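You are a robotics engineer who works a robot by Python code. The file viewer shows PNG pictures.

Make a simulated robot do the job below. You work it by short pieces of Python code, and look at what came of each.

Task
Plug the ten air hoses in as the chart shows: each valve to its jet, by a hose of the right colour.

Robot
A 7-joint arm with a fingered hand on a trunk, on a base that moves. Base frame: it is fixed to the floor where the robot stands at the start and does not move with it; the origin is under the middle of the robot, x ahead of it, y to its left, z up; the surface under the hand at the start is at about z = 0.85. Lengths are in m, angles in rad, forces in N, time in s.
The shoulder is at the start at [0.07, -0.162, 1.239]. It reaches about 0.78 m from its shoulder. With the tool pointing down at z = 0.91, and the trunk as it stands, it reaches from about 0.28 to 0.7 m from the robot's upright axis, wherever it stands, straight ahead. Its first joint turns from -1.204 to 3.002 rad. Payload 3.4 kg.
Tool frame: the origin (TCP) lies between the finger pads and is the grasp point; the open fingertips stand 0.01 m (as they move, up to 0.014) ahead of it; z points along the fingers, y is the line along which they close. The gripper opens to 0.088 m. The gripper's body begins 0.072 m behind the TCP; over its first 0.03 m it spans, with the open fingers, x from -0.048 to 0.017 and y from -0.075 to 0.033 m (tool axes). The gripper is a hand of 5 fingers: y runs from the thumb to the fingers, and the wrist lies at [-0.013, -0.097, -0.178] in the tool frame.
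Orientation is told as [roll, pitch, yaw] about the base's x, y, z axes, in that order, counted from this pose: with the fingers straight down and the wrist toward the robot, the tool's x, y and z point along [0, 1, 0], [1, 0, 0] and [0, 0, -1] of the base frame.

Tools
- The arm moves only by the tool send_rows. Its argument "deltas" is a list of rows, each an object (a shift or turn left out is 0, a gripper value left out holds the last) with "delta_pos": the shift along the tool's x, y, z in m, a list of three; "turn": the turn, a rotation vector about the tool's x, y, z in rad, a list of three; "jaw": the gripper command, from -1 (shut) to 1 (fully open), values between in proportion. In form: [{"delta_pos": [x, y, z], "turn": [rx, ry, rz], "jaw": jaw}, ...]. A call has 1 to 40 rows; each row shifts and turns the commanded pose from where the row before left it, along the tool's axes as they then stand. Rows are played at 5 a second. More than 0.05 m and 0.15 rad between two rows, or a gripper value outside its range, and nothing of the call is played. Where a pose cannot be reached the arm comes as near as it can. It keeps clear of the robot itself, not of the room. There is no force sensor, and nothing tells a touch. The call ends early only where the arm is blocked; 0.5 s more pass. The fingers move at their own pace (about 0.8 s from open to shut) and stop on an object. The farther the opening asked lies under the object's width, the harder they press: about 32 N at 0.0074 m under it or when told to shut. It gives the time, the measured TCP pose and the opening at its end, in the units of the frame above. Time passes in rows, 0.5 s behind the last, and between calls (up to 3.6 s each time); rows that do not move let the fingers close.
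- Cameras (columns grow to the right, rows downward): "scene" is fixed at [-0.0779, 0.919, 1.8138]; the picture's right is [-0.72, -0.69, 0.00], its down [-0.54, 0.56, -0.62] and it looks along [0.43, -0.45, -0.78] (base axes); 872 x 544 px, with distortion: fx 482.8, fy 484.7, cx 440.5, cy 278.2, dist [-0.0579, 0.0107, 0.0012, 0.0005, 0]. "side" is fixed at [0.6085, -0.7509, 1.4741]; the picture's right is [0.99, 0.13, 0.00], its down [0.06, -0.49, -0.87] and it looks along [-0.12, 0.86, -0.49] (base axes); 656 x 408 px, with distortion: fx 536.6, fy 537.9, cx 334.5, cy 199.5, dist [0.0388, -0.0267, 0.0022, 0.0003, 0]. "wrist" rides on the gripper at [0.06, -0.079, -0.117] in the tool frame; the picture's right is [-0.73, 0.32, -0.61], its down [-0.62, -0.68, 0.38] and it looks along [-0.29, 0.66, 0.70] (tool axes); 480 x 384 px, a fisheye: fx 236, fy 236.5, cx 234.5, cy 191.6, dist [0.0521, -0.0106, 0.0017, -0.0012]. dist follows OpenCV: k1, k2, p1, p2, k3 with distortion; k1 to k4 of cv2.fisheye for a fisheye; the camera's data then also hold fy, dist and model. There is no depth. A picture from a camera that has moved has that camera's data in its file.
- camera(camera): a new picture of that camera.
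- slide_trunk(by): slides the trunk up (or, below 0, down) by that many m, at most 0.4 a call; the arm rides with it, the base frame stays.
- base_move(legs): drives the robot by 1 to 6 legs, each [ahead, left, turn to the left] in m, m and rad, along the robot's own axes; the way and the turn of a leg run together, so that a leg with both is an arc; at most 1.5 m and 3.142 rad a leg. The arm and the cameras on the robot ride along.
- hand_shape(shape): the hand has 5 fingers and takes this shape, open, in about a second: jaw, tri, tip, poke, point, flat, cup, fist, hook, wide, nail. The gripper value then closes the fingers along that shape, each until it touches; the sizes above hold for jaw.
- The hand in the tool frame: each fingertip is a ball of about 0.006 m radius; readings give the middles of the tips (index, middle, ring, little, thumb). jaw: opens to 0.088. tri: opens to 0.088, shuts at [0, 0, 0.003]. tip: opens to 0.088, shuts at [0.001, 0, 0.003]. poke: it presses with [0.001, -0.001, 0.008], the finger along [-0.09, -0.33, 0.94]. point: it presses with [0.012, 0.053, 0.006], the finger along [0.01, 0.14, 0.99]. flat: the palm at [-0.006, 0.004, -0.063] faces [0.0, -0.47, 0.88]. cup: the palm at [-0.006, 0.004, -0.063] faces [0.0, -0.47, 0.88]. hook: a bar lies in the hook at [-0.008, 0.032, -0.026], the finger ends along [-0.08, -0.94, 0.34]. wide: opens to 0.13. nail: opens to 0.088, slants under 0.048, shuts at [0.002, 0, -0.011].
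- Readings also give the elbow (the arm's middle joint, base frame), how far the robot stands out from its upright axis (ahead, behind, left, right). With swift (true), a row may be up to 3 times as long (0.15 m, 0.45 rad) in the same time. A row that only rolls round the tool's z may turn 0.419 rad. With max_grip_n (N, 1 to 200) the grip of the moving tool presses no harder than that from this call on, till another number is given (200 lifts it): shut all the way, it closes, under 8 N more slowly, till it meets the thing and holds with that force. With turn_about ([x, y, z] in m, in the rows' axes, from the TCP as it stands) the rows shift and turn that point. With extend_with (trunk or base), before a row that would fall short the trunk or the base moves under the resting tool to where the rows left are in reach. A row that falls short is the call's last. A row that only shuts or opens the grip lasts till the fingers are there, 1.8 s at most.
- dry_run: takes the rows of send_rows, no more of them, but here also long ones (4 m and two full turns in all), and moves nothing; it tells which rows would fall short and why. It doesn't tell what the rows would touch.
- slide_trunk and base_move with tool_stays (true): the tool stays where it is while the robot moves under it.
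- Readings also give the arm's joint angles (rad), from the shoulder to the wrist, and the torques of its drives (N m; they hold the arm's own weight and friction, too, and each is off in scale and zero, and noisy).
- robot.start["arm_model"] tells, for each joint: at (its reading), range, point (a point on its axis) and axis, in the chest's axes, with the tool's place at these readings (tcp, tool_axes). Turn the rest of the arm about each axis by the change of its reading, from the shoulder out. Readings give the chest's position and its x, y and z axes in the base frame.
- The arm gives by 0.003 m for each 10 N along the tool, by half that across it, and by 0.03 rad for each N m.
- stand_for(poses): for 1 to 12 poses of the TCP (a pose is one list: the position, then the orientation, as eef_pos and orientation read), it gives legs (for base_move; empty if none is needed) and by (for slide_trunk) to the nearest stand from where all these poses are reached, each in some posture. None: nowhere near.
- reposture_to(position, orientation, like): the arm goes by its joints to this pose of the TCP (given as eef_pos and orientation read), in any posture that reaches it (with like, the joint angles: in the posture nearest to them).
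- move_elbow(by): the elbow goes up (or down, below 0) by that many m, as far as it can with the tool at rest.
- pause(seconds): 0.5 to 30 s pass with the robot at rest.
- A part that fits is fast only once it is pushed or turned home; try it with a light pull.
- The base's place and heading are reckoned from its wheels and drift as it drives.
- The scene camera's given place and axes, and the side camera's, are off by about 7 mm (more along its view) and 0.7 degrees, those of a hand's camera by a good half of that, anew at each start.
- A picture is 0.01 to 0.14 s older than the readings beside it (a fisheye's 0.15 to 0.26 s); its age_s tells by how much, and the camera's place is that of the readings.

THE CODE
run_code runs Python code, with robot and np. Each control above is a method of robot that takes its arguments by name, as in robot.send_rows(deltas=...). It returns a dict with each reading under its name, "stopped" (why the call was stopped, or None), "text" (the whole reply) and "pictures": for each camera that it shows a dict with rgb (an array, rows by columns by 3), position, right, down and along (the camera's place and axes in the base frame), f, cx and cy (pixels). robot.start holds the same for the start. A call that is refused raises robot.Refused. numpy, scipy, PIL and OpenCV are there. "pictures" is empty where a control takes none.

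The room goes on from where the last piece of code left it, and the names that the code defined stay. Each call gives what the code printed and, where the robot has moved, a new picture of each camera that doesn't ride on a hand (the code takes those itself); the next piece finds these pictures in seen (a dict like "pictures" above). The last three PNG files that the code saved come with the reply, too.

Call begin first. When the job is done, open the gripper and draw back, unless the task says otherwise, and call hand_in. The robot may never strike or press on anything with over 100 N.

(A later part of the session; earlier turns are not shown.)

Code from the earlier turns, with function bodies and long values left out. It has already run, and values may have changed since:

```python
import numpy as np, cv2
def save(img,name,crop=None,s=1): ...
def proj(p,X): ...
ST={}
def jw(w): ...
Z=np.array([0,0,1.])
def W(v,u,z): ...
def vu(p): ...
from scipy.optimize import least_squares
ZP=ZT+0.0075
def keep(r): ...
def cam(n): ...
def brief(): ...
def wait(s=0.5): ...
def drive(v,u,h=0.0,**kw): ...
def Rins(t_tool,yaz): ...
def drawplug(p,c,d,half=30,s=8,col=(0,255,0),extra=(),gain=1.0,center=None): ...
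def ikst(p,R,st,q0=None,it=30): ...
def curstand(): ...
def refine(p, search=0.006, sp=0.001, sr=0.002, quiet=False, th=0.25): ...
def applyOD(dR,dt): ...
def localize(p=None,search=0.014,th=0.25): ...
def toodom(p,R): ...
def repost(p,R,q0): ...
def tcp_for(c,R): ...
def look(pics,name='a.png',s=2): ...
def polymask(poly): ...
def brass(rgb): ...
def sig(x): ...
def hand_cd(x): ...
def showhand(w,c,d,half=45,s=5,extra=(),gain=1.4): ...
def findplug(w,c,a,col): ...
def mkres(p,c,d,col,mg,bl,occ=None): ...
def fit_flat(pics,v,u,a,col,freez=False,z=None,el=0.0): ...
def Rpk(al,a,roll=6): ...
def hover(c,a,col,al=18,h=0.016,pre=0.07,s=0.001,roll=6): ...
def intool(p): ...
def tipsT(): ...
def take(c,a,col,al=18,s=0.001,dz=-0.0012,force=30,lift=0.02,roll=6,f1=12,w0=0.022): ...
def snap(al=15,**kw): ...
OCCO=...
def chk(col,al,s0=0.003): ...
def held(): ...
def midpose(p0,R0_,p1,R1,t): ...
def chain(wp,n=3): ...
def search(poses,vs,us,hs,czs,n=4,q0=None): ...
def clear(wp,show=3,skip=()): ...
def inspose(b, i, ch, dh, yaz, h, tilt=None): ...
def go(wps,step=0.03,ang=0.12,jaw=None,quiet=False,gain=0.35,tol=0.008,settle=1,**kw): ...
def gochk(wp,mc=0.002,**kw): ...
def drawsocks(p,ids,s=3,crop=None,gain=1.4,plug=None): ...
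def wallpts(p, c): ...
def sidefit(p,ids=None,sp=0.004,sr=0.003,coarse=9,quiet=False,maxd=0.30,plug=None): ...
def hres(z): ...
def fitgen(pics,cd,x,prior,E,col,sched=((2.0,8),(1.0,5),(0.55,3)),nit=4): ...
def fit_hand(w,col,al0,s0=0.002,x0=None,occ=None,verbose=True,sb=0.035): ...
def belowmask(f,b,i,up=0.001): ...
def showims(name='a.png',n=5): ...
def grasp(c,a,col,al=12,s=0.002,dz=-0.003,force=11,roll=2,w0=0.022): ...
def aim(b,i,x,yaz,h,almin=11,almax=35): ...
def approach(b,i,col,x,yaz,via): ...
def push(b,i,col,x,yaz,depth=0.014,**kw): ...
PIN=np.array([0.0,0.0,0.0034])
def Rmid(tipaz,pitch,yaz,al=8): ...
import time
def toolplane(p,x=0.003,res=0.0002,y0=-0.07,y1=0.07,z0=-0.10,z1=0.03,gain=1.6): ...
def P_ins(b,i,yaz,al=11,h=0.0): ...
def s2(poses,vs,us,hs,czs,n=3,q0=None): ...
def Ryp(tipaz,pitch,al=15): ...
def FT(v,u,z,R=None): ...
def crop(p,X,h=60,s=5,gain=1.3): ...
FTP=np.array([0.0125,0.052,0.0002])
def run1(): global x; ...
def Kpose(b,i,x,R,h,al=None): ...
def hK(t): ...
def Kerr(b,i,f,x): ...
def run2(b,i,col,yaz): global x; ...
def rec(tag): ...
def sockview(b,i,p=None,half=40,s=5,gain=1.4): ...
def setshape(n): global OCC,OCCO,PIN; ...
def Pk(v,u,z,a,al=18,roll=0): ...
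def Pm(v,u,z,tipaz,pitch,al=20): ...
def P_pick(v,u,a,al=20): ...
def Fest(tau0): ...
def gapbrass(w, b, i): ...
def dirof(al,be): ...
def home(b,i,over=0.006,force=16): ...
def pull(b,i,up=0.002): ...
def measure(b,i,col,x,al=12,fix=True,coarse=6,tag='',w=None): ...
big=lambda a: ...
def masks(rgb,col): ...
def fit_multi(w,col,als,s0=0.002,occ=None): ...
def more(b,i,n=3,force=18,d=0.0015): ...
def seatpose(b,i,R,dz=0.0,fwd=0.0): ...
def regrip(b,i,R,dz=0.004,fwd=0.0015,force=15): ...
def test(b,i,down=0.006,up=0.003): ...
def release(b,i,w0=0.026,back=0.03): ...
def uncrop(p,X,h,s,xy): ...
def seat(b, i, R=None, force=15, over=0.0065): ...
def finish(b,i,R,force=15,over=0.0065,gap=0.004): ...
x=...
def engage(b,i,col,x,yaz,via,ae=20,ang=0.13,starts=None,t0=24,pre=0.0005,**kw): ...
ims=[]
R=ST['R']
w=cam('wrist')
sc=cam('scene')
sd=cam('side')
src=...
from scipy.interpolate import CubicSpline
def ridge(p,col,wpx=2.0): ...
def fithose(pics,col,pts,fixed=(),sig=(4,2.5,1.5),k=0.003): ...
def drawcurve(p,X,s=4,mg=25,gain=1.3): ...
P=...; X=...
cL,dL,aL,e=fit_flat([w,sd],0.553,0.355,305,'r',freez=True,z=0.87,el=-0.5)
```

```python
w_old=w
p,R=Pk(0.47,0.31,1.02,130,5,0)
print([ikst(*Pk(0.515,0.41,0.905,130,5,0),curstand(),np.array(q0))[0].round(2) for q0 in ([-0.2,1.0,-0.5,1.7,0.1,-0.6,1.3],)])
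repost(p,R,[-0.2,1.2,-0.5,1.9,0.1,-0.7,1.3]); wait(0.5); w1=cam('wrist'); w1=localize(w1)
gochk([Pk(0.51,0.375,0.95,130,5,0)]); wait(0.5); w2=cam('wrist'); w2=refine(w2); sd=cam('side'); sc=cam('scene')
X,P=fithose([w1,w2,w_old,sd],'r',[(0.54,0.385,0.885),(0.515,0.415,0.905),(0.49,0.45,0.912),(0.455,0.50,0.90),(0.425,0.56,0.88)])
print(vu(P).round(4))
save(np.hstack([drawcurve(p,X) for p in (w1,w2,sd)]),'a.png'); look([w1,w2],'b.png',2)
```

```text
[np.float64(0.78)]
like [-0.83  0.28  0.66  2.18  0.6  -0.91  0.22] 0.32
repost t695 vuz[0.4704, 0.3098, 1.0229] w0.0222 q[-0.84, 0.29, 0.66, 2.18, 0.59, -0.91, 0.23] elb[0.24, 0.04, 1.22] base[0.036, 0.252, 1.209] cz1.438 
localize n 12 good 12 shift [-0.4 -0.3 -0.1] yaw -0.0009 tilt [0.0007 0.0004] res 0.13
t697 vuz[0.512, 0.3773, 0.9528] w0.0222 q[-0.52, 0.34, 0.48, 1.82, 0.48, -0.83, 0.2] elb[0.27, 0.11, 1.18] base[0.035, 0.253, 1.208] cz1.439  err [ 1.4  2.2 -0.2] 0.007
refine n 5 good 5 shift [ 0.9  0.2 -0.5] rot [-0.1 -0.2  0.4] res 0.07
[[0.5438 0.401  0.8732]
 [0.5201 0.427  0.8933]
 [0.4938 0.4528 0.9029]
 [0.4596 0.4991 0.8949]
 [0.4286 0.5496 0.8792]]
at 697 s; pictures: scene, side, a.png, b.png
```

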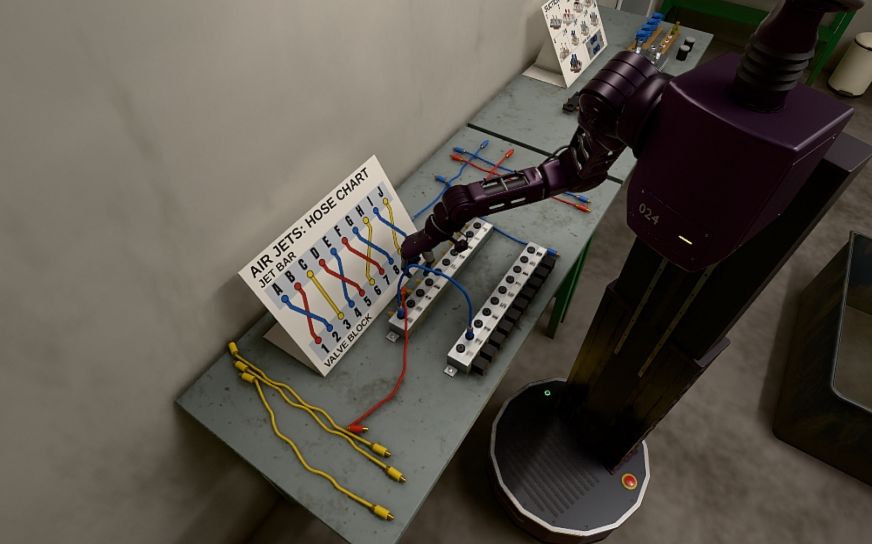

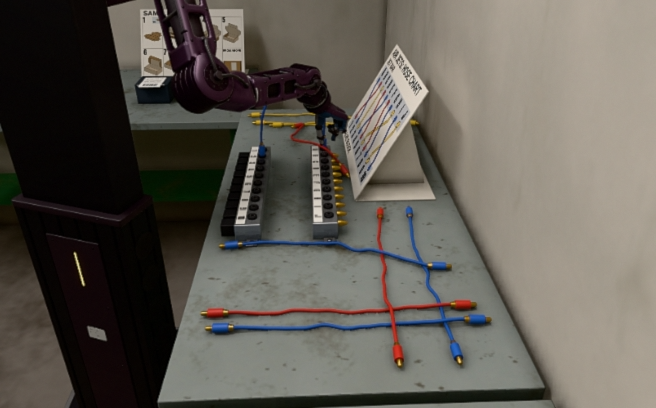

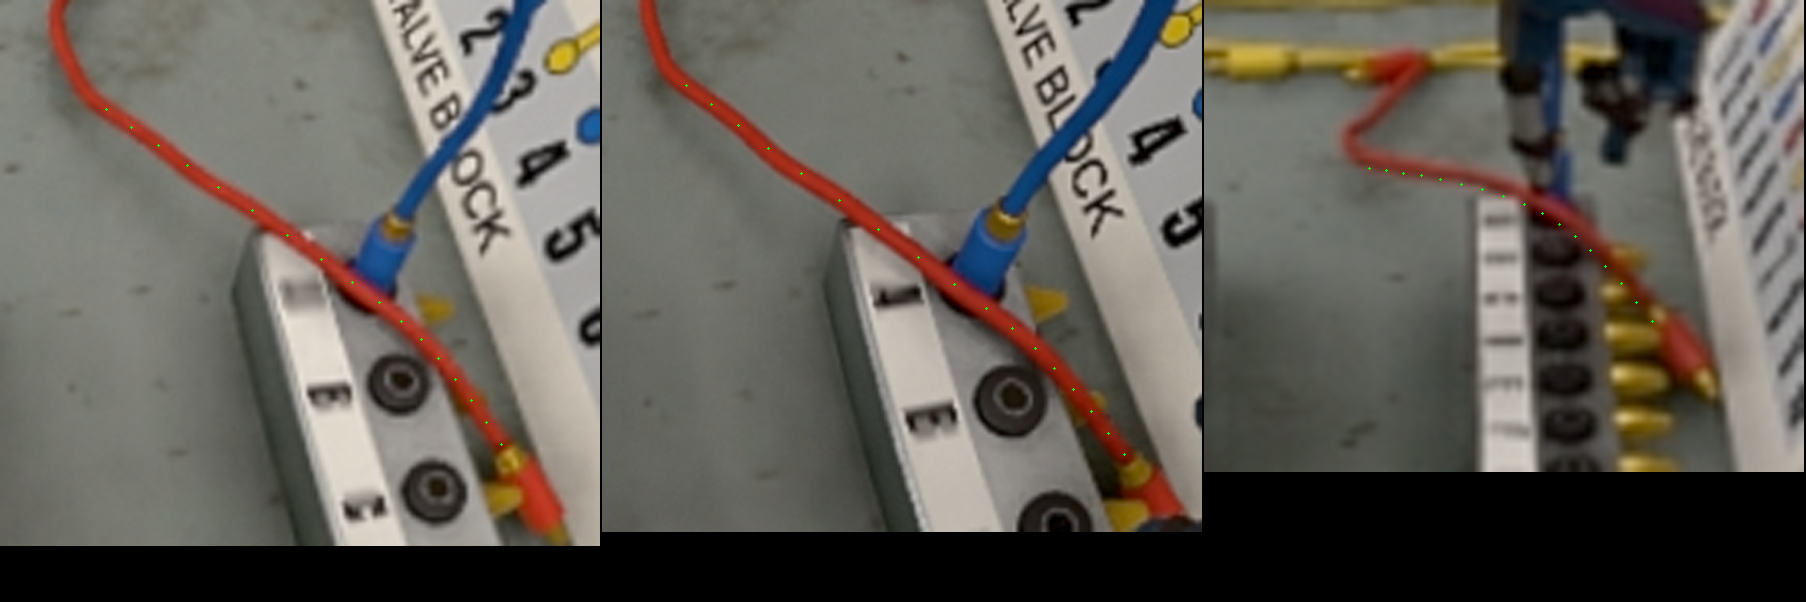

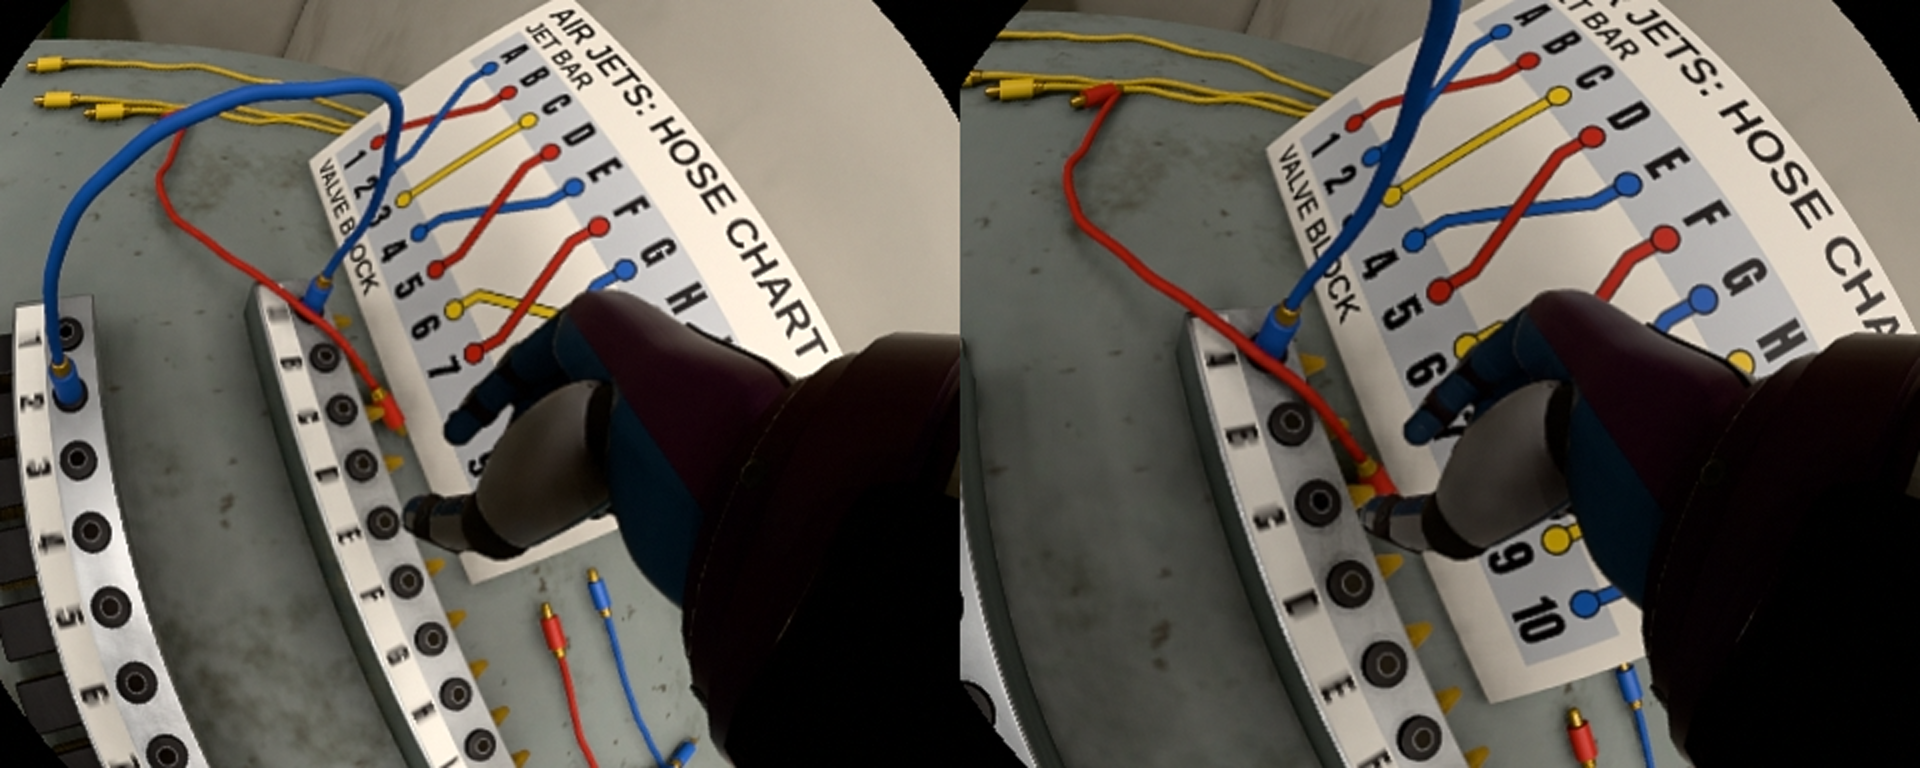

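```python
def Pup(v,u,z,tipaz,up,al=15): R=Ryp(tipaz,-up,al); return (tcp_for(W(v,u,z),R),R)
for nm,ps in [('pick225',[Pk(0.43,0.71,ZP,225,15,0)]),
  ('pick+lift',[Pk(0.43,0.71,ZP,225,15,0),Pk(0.36,0.70,0.95,170,15,0),Pup(0.38,0.62,1.2,110,30),Pup(0.41,0.58,1.50,70,75)])]:
    print(nm); s2(ps,[-0.15,-0.05,0.03],[0.3,0.45,0.6],[0.6,0.9,1.2,1.5],[1.35,1.44],n=5)
for ta,up in ((90,45),(90,75),(60,75),(45,90),(0,75),(120,75)):
    print(ta,up); s2([Pup(0.42,0.58,1.52,ta,up)],[-0.15,0.03],[0.2,0.45],[0.3,0.9,1.5],[1.44],n=2)
```

```text
pick225
   0.73 [0.03 0.6  1.5  1.35] [0.1, 1.4, -1.5, 1.4, 0.2, 0.7, 0.7] [0.1, 1.4, -1.5, 1.4, 0.2, 0.7, 0.7] elb [0.5, 0.64, 1.29]
   0.54 [0.03 0.45 1.5  1.35] [0.0, 1.2, -0.7, 1.2, -0.8, 0.9, 1.6] [0.0, 1.2, -0.7, 1.2, -0.8, 0.9, 1.6] elb [0.47, 0.51, 1.22]
   0.54 [0.03 0.6  1.5  1.44] [0.3, 1.1, -1.8, 0.9, 0.4, 0.9, 0.6] [0.3, 1.1, -1.8, 0.9, 0.4, 0.9, 0.6] elb [0.46, 0.68, 1.28]
   0.52 [0.03 0.6  1.2  1.35] [-0.1, 1.2, -0.7, 1.4, -1.0, 0.9, 1.6] [-0.1, 1.2, -0.7, 1.4, -1.0, 0.9, 1.6] elb [0.47, 0.52, 1.22]
   0.45 [0.03 0.6  1.2  1.44] [0.1, 0.9, -0.9, 0.9, -1.0, 1.0, 1.3] [0.1, 0.9, -0.9, 0.9, -1.0, 1.0, 1.3] elb [0.44, 0.56, 1.24]
pick+lift
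   -9.67 [-0.05  0.6   1.5   1.35] [-0.3, 1.3, -0.9, 0.9, -0.2, 1.0, 0.9] [0.0, 2.6, -2.6, 2.4, 1.3, 1.4, 2.2] elb [0.29, 0.61, 1.6]
   -10.54 [-0.05  0.6   1.2   1.35] [0.1, 1.1, -0.7, 1.0, -1.0, 1.2, 1.3] [-0.2, 2.6, -2.4, 2.5, 1.3, 1.4, 2.2] elb [0.3, 0.56, 1.6]
90 45
   0.29 [-0.15  0.2   0.3   1.44] [1.6, -0.1, -0.8, 1.0, 0.7, -1.1, 1.6] [1.6, -0.1, -0.8, 1.0, 0.7, -1.1, 1.6] elb [0.24, 0.21, 1.46]
   0.23 [-0.15  0.2   0.9   1.44] [-0.7, 2.3, 0.9, 1.6, 1.1, -0.7, 2.4] [-0.7, 2.3, 0.9, 1.6, 1.1, -0.7, 2.4] elb [0.28, 0.16, 1.6]
90 75
   0.56 [-0.15  0.45  0.3   1.44] [1.0, 0.6, -0.5, 1.9, 0.9, -0.9, 1.9] [1.0, 0.6, -0.5, 1.9, 0.9, -0.9, 1.9] elb [0.24, 0.23, 1.32]
   0.38 [-0.15  0.2   0.9   1.44] [0.9, 0.6, -0.3, 1.8, 0.4, -1.0, 2.0] [0.9, 0.6, -0.3, 1.8, 0.4, -1.0, 2.0] elb [0.29, 0.23, 1.31]
60 75
   0.14 [-0.15  0.2   0.9   1.44] [0.9, 0.0, -0.1, 1.8, -0.6, -1.3, 1.8] [0.9, 0.0, -0.1, 1.8, -0.6, -1.3, 1.8] elb [0.19, 0.36, 1.28]
   0.05 [-0.15  0.2   0.3   1.44] [1.2, -0.4, -0.7, 1.2, -0.5, -1.1, 2.3] [1.2, -0.4, -0.7, 1.2, -0.5, -1.1, 2.3] elb [0.19, 0.27, 1.35]
45 90
   0.46 [-0.15  0.2   1.5   1.44] [0.7, 0.2, 0.6, 2.1, -0.9, -1.0, 1.9] [0.7, 0.2, 0.6, 2.1, -0.9, -1.0, 1.9] elb [0.12, 0.46, 1.23]
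   0.28 [-0.15  0.2   0.9   1.44] [0.9, -0.1, -0.1, 1.7, -1.1, -1.0, 2.3] [0.9, -0.1, -0.1, 1.7, -1.1, -1.0, 2.3] elb [0.14, 0.38, 1.26]
0 75
   0.22 [-0.15  0.45  1.5   1.44] [0.9, 0.3, 0.8, 2.3, -1.4, -1.1, 1.5] [0.9, 0.3, 0.8, 2.3, -1.4, -1.1, 1.5] elb [0.13, 0.74, 1.28]
   0.15 [-0.15  0.45  0.9   1.44] [0.9, -0.2, 0.2, 2.0, -1.7, -1.3, 1.8] [0.9, -0.2, 0.2, 2.0, -1.7, -1.3, 1.8] elb [0.12, 0.65, 1.27]
120 75
   0.76 [-0.15  0.2   0.9   1.44] [1.1, 0.8, -0.5, 1.4, 1.6, -0.7, 1.2] [1.1, 0.8, -0.5, 1.4, 1.6, -0.7, 1.2] elb [0.32, 0.18, 1.37]
   0.62 [-0.15  0.45  0.9   1.44] [-0.2, 1.3, 0.7, 1.7, 2.2, -0.8, 0.9] [-0.2, 1.3, 0.7, 1.7, 2.2, -0.8, 0.9] elb [0.26, 0.22, 1.37]
at 697 s; pictures: none, as the robot has not moved
```

```python
gochk([Pk(0.47,0.31,1.0,130,5,0),Pk(0.42,0.28,1.08,130,5,0)],quiet=True)
repost(*Pk(0.40,0.28,1.17,130,15,10),[-0.2,1.5,-0.5,2.1,0.6,-0.9,1.3])
drive(-0.10,0.50,0.8)
keep(robot.hand_shape(shape='point')); Rs=Rpk(10,115,-15); ft=FTP
print(brief())
repost(*FT(0.46,0.60,1.12),[0.0,1.2,-0.5,1.8,0.6,-1.0,1.3])
gochk([FT(0.46,0.59,0.96)]); wait(0.5); w=cam('wrist'); w=localize(w); sc=cam('scene'); sd=cam('side')
X,P=fithose([w,w1,sc,sd],'r',[(0.4938,0.4528,0.9029),(0.4596,0.4991,0.8949),(0.4286,0.5496,0.8792),(0.417,0.62,0.864),(0.44,0.70,0.86)])
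print(vu(P).round(4)); look([w],'b.png',3)
```

```text
like [ 0.68  2.21 -2.24  2.51 -1.16 -0.82  2.72] -1.69
Traceback (most recent call last):
  File "code123", line 2, in <module>
    repost(*Pk(0.40,0.28,1.17,130,15,10),[-0.2,1.5,-0.5,2.1,0.6,-0.9,1.3])
    ~~~~~~^^^^^^^^^^^^^^^^^^^^^^^^^^^^^^^^^^^^^^^^^^^^^^^^^^^^^^^^^^^^^^^^
Refused: it found no way there; nothing moved
at 699 s; pictures: scene, side
```

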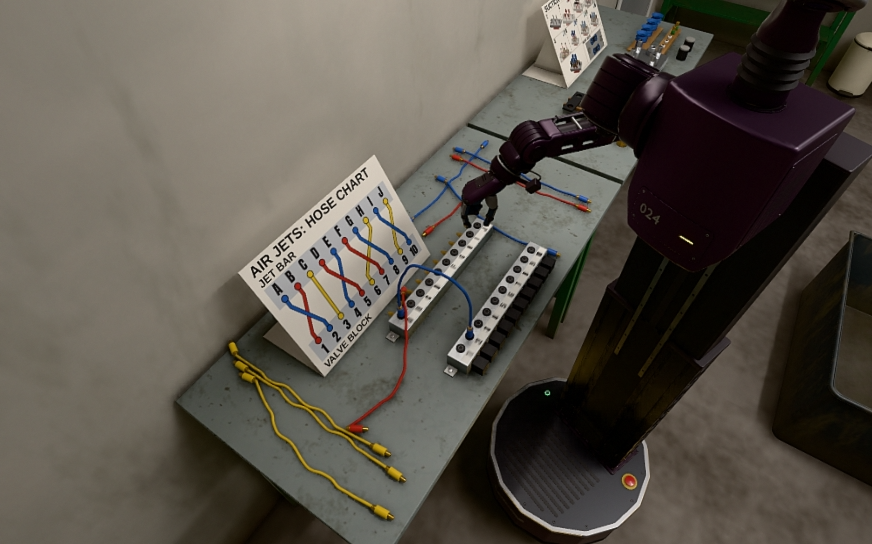

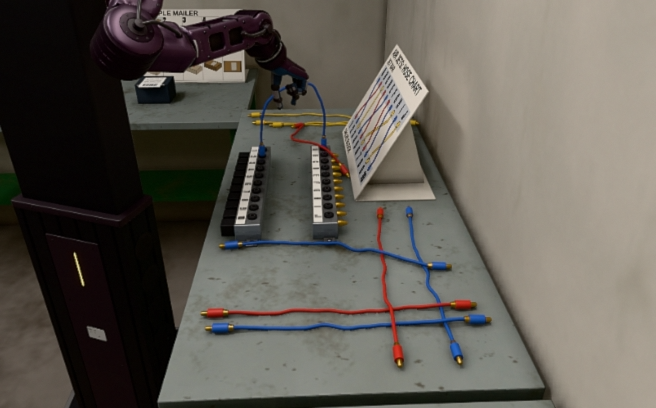

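```python
src='''
SEEDS2=[np.array(s,float) for s in ([0,1.2,-0.6,1.7,0.3,-0.8,1.4],[0,1.2,-1.0,1.4,-0.8,0.9,1.2],[0,0.6,-0.5,1.3,-0.3,0.6,-0.6],[0.3,0.5,-0.8,1.3,-1.3,-0.7,0.6],[0.8,0.7,-0.5,1.6,1.0,-0.8,1.4],[0,1.6,-0.8,2.0,1.2,-0.5,0.6])]
def bestq(p,R,st=None):
    st=st or curstand(); L=[ikst(p,R,st,s,it=40) for s in SEEDS2]
    L.sort(key=lambda t:-(min(t[0],0.6)-0.03*abs(t[1][4])-0.03*abs(t[1][6]-0.6))); return L[0]
def rep(p,R,q0=None):
    if q0 is None:
        sc,q0=bestq(p,R); assert sc>0.0,('unreachable',sc)
    repost(p,R,q0)
'''
open('/workdir/runs/start0/lib26.py','w').write(src); exec(src)
drive(-0.10,0.25,1.2)
rep(*Pm(0.36,0.27,1.20,160,35))
drive(-0.10,0.50,0.8)
keep(robot.hand_shape(shape='point')); Rs=Rpk(10,115,-15); ft=FTP
gochk([(W(0.44,0.62,1.18),ST['R'])],quiet=True)
rep(*FT(0.46,0.62,1.03))
gochk([FT(0.46,0.59,0.95)]); wait(0.5); w=cam('wrist'); w=localize(w); sc=cam('scene'); sd=cam('side')
X,P=fithose([w,w1,sc,sd],'r',[(0.4938,0.4528,0.9029),(0.4596,0.4991,0.8949),(0.4286,0.5496,0.8792),(0.417,0.62,0.864),(0.44,0.70,0.86)])
print(vu(P).round(4)); look([w],'b.png',3)
```

```text
drive t701 vuz[0.2877, 0.2742, 1.0825] w0.0222 q[-1.07, 0.18, 0.76, 2.47, 0.64, -0.94, 0.29] elb[0.06, -0.01, 1.27] base[-0.098, 0.251, 1.205] cz1.438 
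like [ 0.9   2.41 -1.76  2.5   0.25 -0.32  1.  ] 0.01
repost t705 vuz[0.361, 0.2715, 1.2007] w0.0222 q[0.92, 2.4, -1.76, 2.52, 0.3, -0.34, 0.94] elb[0.23, 0.02, 1.56] base[-0.099, 0.251, 1.205] cz1.440 
drive t708 vuz[0.3304, 0.333, 1.2027] w0.0222 q[0.92, 2.41, -1.76, 2.51, 0.3, -0.34, 0.94] elb[0.11, 0.15, 1.56] base[-0.103, 0.492, 0.808] cz1.441 
would fall short: row 1 (row 1: joint 4 at its end (1 is at the shoulder); short by 0.145 m and 0.0 rad; another posture of the arm reaches the last pose; with extend_with the robot looks for a place from which the rows are in reach)

Traceback (most recent call last):
  File "code124", line 16, in <module>
    gochk([(W(0.44,0.62,1.18),ST['R'])],quiet=True)
    ~~~~~^^^^^^^^^^^^^^^^^^^^^^^^^^^^^^^^^^^^^^^^^^
Stop
at 709 s; pictures: scene, side
```

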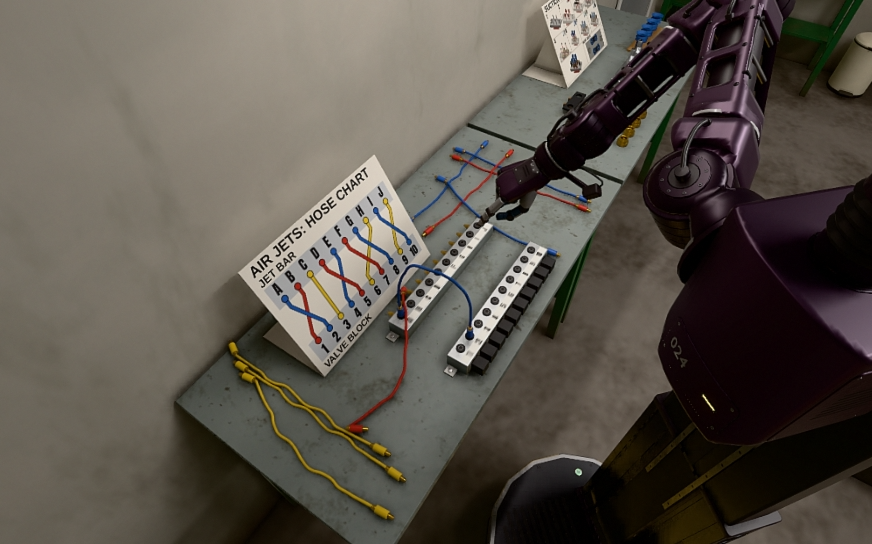

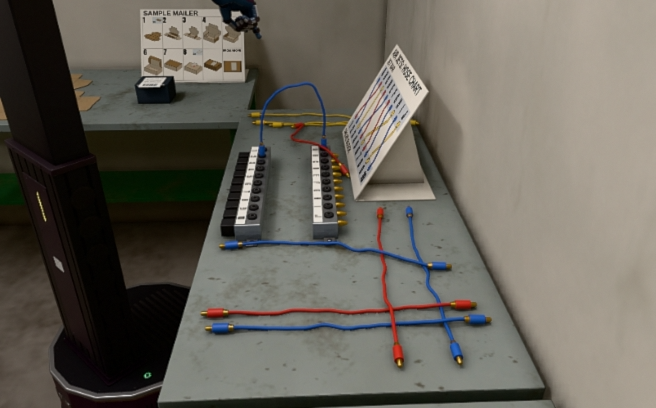

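```python
rep(*Pm(0.47,0.64,1.16,150,25))
rep(*FT(0.47,0.63,1.03))
gochk([FT(0.46,0.59,0.95)]); wait(0.5); w=cam('wrist'); w=localize(w); sc=cam('scene'); sd=cam('side')
X,P=fithose([w,w1,sc,sd],'r',[(0.4938,0.4528,0.9029),(0.4596,0.4991,0.8949),(0.4286,0.5496,0.8792),(0.417,0.62,0.864),(0.44,0.70,0.86)])
print(vu(P).round(4)); look([w],'b.png',3)
```

```text
like [ 1.04  1.27 -1.28  1.84  1.01 -0.84  0.46] 0.58
repost t712 vuz[0.4711, 0.6401, 1.1632] w0.0000 q[1.02, 1.26, -1.24, 1.87, 1.0, -0.87, 0.47] elb[0.35, 0.31, 1.38] base[-0.103, 0.492, 0.808] cz1.437 
like [ 0.77  1.21 -1.28  1.74  0.91 -0.84  1.18] 0.58
repost t714 vuz[0.4286, 0.5973, 1.0399] w0.0000 q[0.74, 1.2, -1.25, 1.77, 0.88, -0.86, 1.2] elb[0.33, 0.31, 1.34] base[-0.103, 0.492, 0.808] cz1.437 
t716 vuz[0.4185, 0.5573, 0.9661] w0.0000 q[0.56, 1.17, -1.28, 1.63, 0.74, -0.64, 1.25] elb[0.32, 0.3, 1.32] base[-0.103, 0.492, 0.808] cz1.437  err [-0.7 -0.1  4.5] 0.002
localize n 3 good 3 shift [-1.5 -3.1 -0.2] yaw -0.0046 tilt [0.0002 0.0003] res 0.16
[[0.4936 0.4502 0.9074]
 [0.4592 0.4967 0.898 ]
 [0.4259 0.5551 0.8802]
 [0.4159 0.6124 0.8625]
 [0.4312 0.6662 0.8579]]
at 716 s; pictures: scene, side, b.png
```

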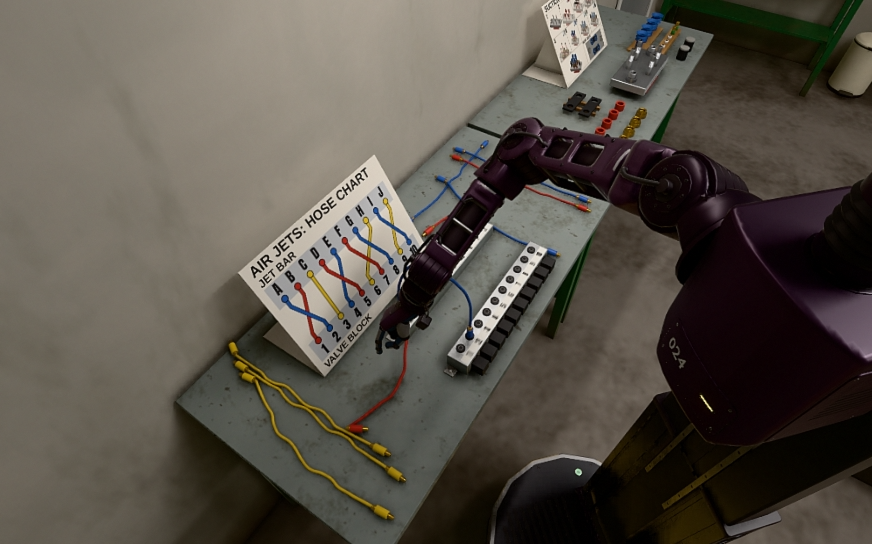

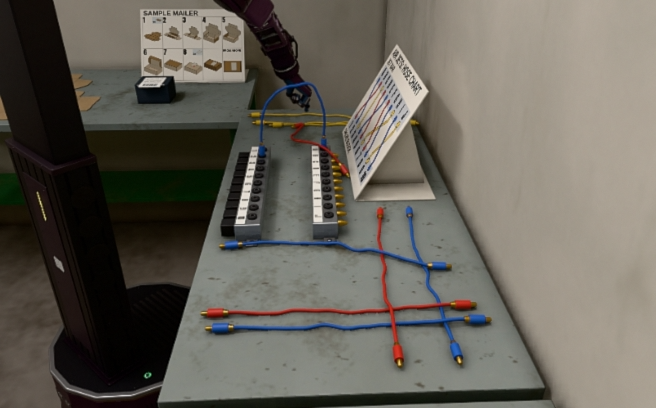

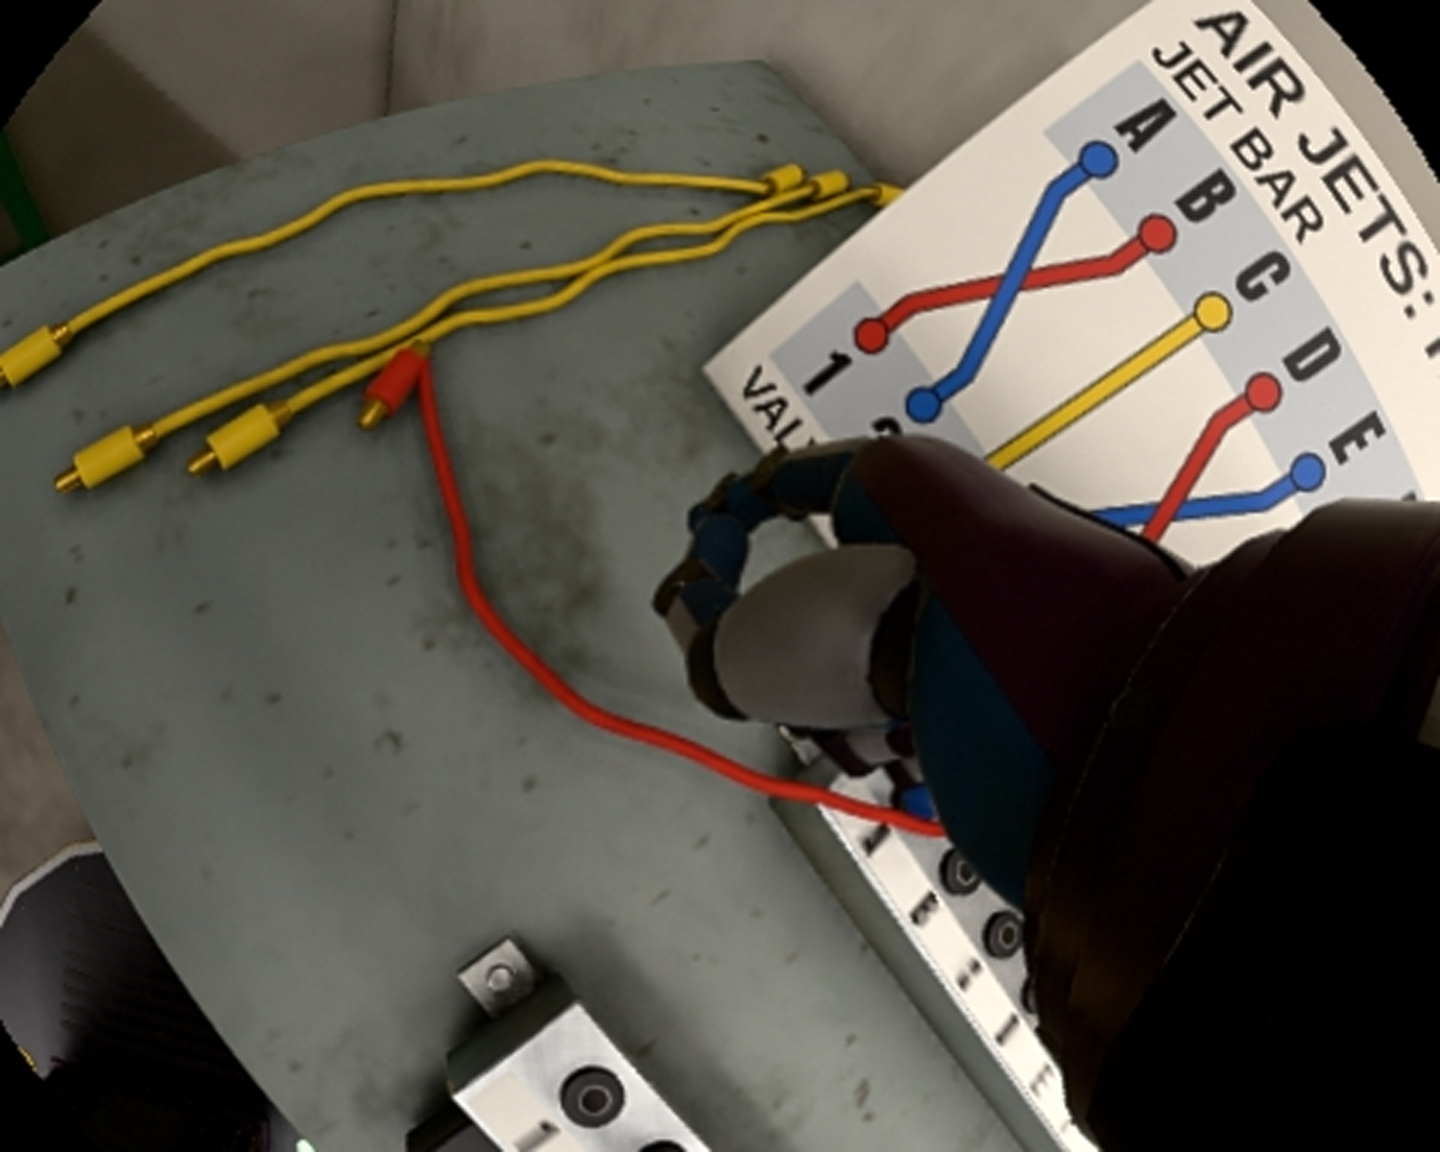

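```python
go([FT(0.447,0.605,0.90),FT(0.447,0.605,0.8585)],step=0.012,quiet=True)
go([FT(0.40,0.595,0.8585),FT(0.335,0.58,0.8585)],step=0.008); s1=cam('scene'); w1_=cam('wrist')
go([FT(0.355,0.585,0.8585),FT(0.36,0.59,0.90),FT(0.40,0.60,0.97)],step=0.012); wait(0.5); w=cam('wrist'); sc=cam('scene'); sd=cam('side')
look([w1_,w],'a.png',2); save(np.hstack([crop(s1,W(0.45,0.56,0.87),100,4),crop(sc,W(0.45,0.56,0.87),100,4)]),'b.png')
```

```text
t722 vuz[0.2968, 0.5482, 0.8701] w0.0000 q[0.16, 0.95, -1.13, 1.63, 0.15, -0.69, 1.64] elb[0.26, 0.3, 1.24] base[-0.105, 0.492, 0.803] cz1.438  err [2.6 0.9 0. ] 0.006
t727 vuz[0.3587, 0.5683, 0.9804] w0.0000 q[0.4, 1.18, -1.14, 1.88, 0.53, -0.82, 1.46] elb[0.31, 0.29, 1.31] base[-0.105, 0.492, 0.803] cz1.437  err [-0.5  0.9 -1.2] 0.006
at 728 s; pictures: scene, side, a.png, b.png
```

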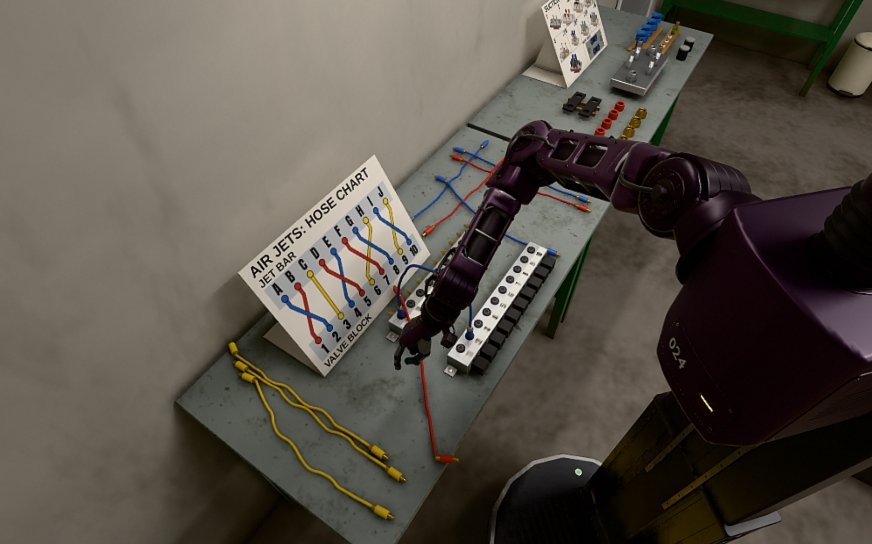

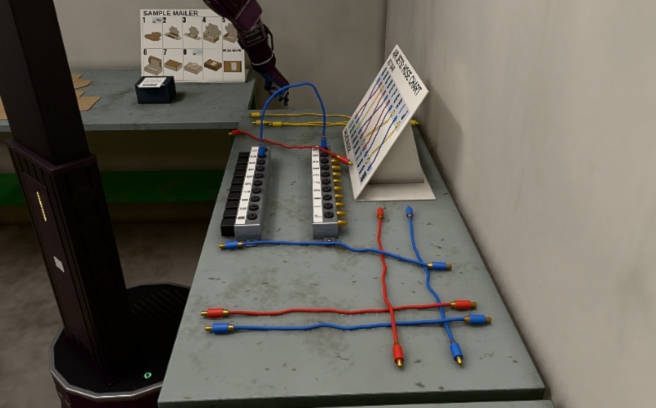

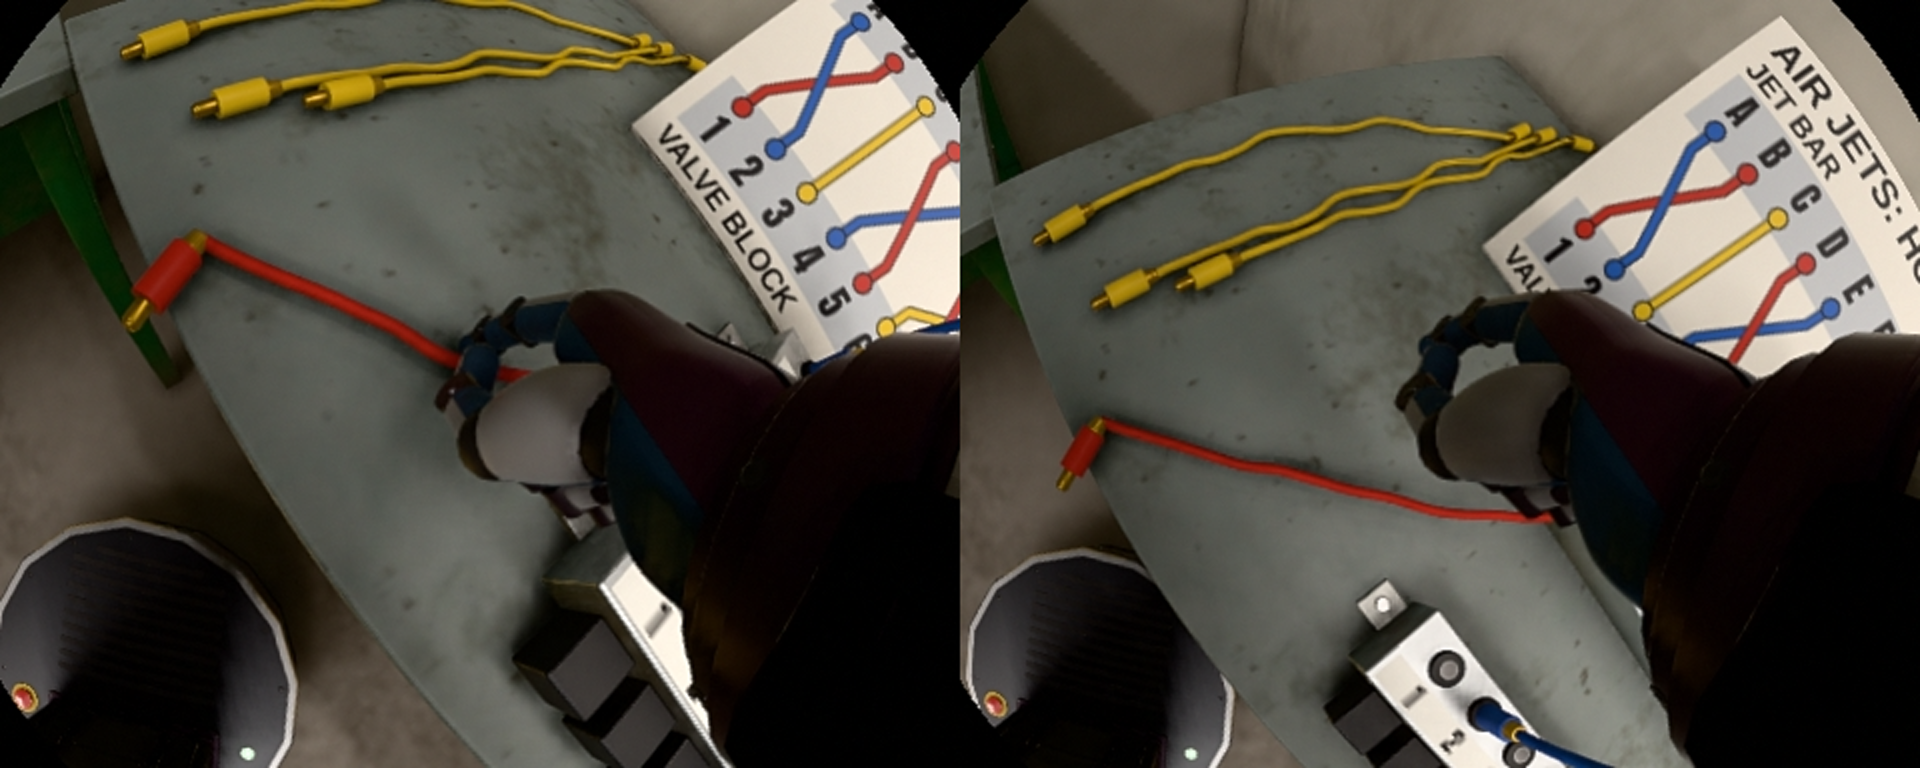

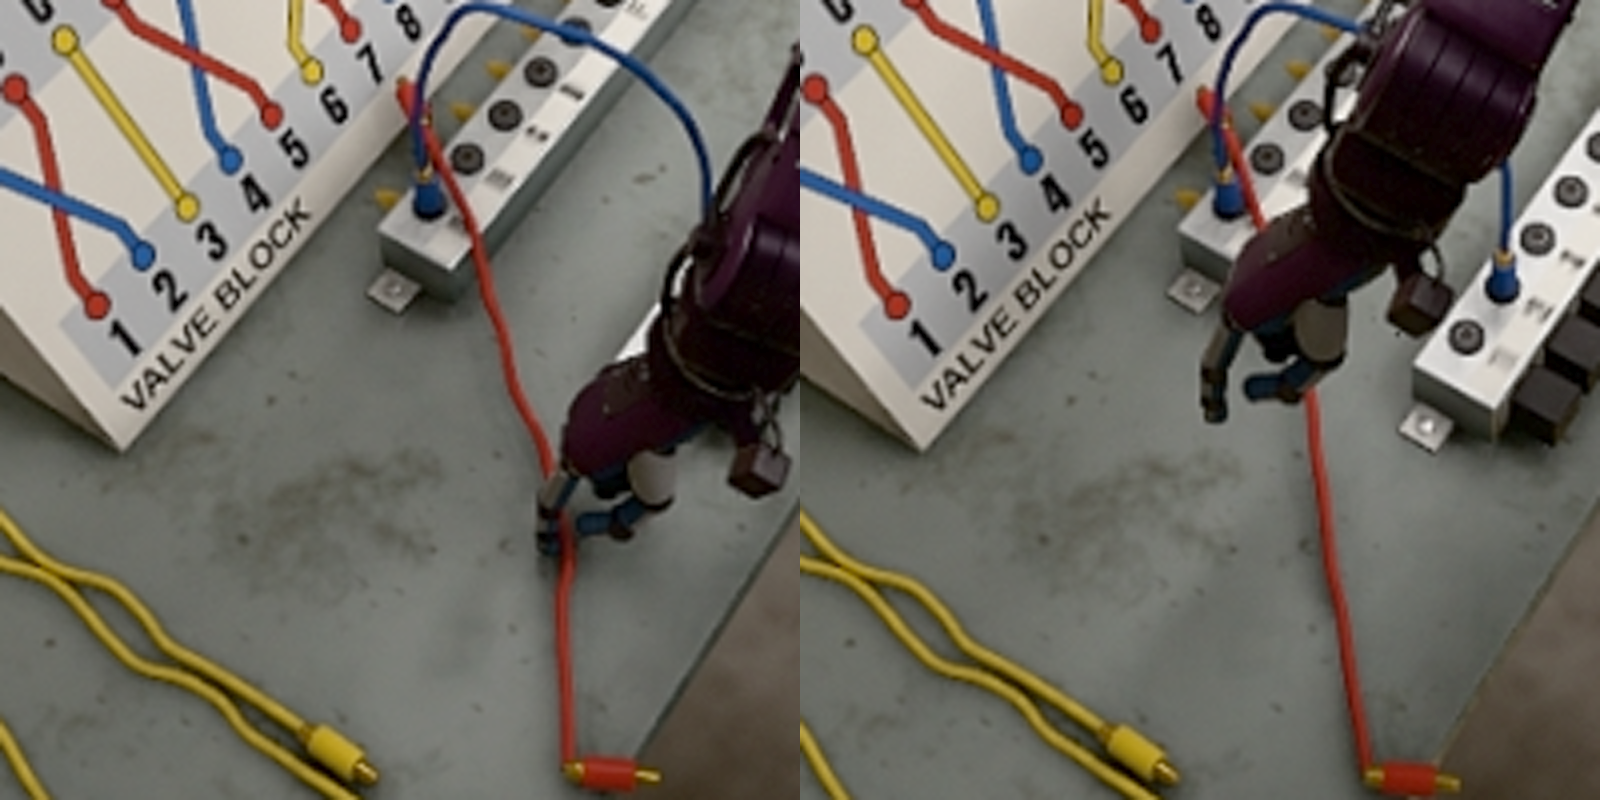

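```python
cF,dF,aF,e=fit_flat([w,sc,sd],0.245,0.655,225,'r',freez=True); print(vu(cF),aF,vu(dF),e)
save(np.hstack([drawplug(p,cF,dF,30,8) for p in (w,sc,sd)]),'b.png')
PINs=PIN.copy(); print(PIN)
feed=[Pm(0.26,0.67,0.90,195,0),Pm(0.30,0.79,0.93,150,0),Pm(0.36,0.865,0.93,140,0),Pm(0.48,0.85,0.93,130,0),Pm(0.46,0.72,0.915,130,5),Pm(0.43,0.60,0.93,140,25),Pm(0.37,0.53,0.96,155,55)]
pth=[Pk(*vu(cF),aF,18,0)]+feed+[P_ins(0,0,75,44,0.01),P_ins(0,0,75,20)]
clear(pth,4)
o=s2(pth,[-0.2,-0.12,-0.05],[0.45,0.53,0.6],[0.6,0.9,1.2,1.5],[1.25,1.35,1.44],n=6)
```

```text
[0.2475 0.6664 0.8591] 207.76572306933832 [-0.8823 -0.4645 -0.0764] 0.18414395041167908
[ 0.     -0.0006  0.003 ]
clear [('valve', 11, 'idip', '64/64'), ('table', 11, 'mdip', '0/64'), ('vsock', 15, 'idip', '64/64'), ('plug0_1', 17, 'thip', '61/64')]
   0.22 [-0.12  0.53  1.2   1.44] [0.1, 1.0, -1.0, 1.1, -0.8, 0.7, 1.5] [-0.7, 0.6, -0.4, 1.3, -1.5, -1.2, 1.4] elb [0.16, 0.33, 1.23]
   0.15 [-0.12  0.53  1.5   1.44] [-0.4, 1.0, -0.7, 1.1, -0.4, 0.7, 1.2] [-0.6, -0.3, 1.2, 1.2, -0.3, 0.6, -0.7] elb [-0.02, 0.44, 1.17]
   0.13 [-0.05  0.53  0.6   1.44] [0.7, 0.5, -1.6, 1.1, -1.1, 0.7, 1.9] [-0.1, 0.8, -1.2, 1.5, -1.4, -1.2, 1.0] elb [0.19, 0.26, 1.2]
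   0.12 [-0.05  0.6   0.9   1.44] [0.2, 0.9, -1.2, 1.4, -1.1, 0.6, 1.7] [-0.7, 0.7, -0.7, 1.3, -1.6, -1.3, 1.4] elb [0.18, 0.33, 1.23]
   0.12 [-0.05  0.53  0.9   1.44] [0.5, 0.8, -1.5, 1.3, -1.0, 0.5, 1.8] [-0.5, 0.7, -0.8, 1.5, -1.5, -1.3, 1.2] elb [0.19, 0.29, 1.21]
   0.11 [-0.12  0.6   0.9   1.44] [0.3, 0.9, -1.1, 1.1, -1.0, 0.8, 1.6] [-0.4, 0.9, -1.0, 1.3, -1.4, -1.3, 1.5] elb [0.18, 0.36, 1.24]
at 728 s; pictures: b.png
```

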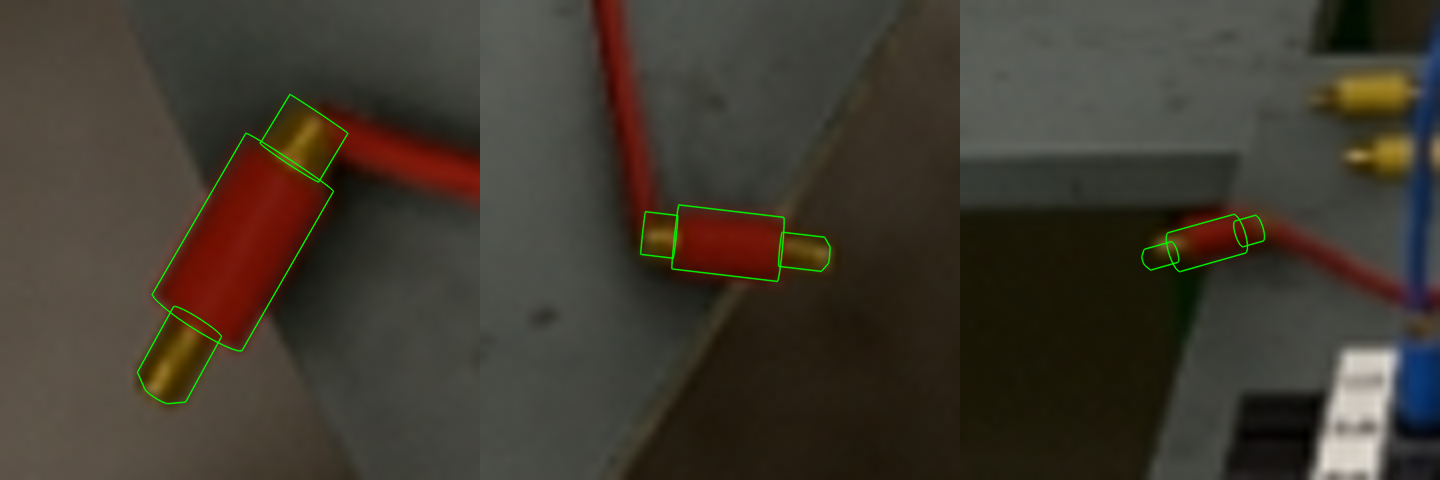

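```python
for yz in (60,88):
    feed=[Pm(0.26,0.68,0.90,195,0),Pm(0.30,0.79,0.93,160,0),Pm(0.36,0.865,0.93,150,0),Pm(0.47,0.85,0.93,150,0),Pm(0.46,0.72,0.915,150,5),Pm(0.43,0.60,0.93,150,25),Pm(0.36,0.53,0.96,(150+yz+90)/2,50)]
    pth=[Pk(*vu(cF),aF,18,0)]+feed+[P_ins(0,0,yz,44,0.01),P_ins(0,0,yz,20)]
    print(yz); clear(pth,4)
    o=s2(pth,[-0.25,-0.2,-0.15,-0.1],[0.4,0.47,0.54,0.61],[0.5,0.8,1.1,1.4],[1.3,1.38,1.44],n=5)
```

```text
60
clear [('valve', 11, 'idip', '63/63'), ('table', 11, 'mdip', '0/63'), ('vsock', 15, 'idip', '63/63'), ('coil', 23, 'thip', '63/63')]
   0.15 [-0.1   0.54  1.1   1.44] [0.2, 0.9, -1.1, 1.2, -0.9, 0.6, 1.6] [-0.7, 0.5, -0.3, 1.4, -1.4, -1.2, 1.1] elb [0.13, 0.33, 1.21]
   0.06 [-0.1   0.61  0.8   1.44] [0.3, 0.8, -1.2, 1.2, -1.1, 0.8, 1.6] [-0.4, 0.8, -0.9, 1.4, -1.2, -1.4, 1.3] elb [0.17, 0.35, 1.22]
   0.05 [-0.1   0.61  1.1   1.44] [-0.1, 1.0, -0.9, 1.2, -0.8, 0.7, 1.4] [-0.3, -0.3, 1.4, 1.3, -0.9, 0.6, -0.4] elb [-0.03, 0.56, 1.15]
   0.04 [-0.1   0.61  1.4   1.38] [-0.9, 0.7, 0.3, 1.5, -1.3, 1.0, 1.7] [-1.0, -0.2, 0.6, 1.5, -2.1, -0.6, 1.5] elb [-0.0, 0.42, 1.19]
   0.03 [-0.15  0.61  1.1   1.38] [-0.1, 1.2, -0.8, 1.3, -0.8, 0.8, 1.5] [-0.6, -0.2, 1.0, 1.6, -0.5, 0.2, -0.5] elb [-0.08, 0.48, 1.11]
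88
clear [('plug0_1', 10, 'thip', '61/63'), ('valve', 11, 'idip', '63/63'), ('table', 11, 'mdip', '0/63'), ('vsock', 13, 'idip', '63/63')]
   0.15 [-0.1   0.54  1.1   1.44] [0.2, 0.9, -1.1, 1.2, -0.9, 0.6, 1.6] [-0.7, 0.7, -0.6, 1.3, -1.7, -1.2, 1.5] elb [0.18, 0.32, 1.24]
   0.13 [-0.1   0.61  1.4   1.38] [-0.9, 0.7, 0.3, 1.5, -1.3, 1.0, 1.7] [-0.6, -0.2, 1.5, 1.2, -0.9, 1.0, -0.2] elb [-0.01, 0.48, 1.13]
   0.11 [-0.1   0.61  0.8   1.44] [0.3, 0.8, -1.2, 1.2, -1.1, 0.8, 1.6] [-0.3, 0.9, -1.2, 1.2, -1.6, -1.3, 1.6] elb [0.19, 0.35, 1.24]
   0.04 [-0.1   0.54  1.1   1.38] [0.2, 1.1, -1.1, 1.5, -1.0, 0.6, 1.8] [-0.8, 1.0, -0.7, 1.6, -1.5, -1.4, 1.4] elb [0.24, 0.31, 1.23]
   0.04 [-0.1   0.61  1.1   1.38] [-0.2, 1.2, -0.8, 1.5, -0.9, 0.6, 1.6] [-1.0, 0.9, -0.6, 1.4, 1.5, 1.3, -1.6] elb [0.2, 0.35, 1.24]
at 728 s; pictures: none, as the robot has not moved
```

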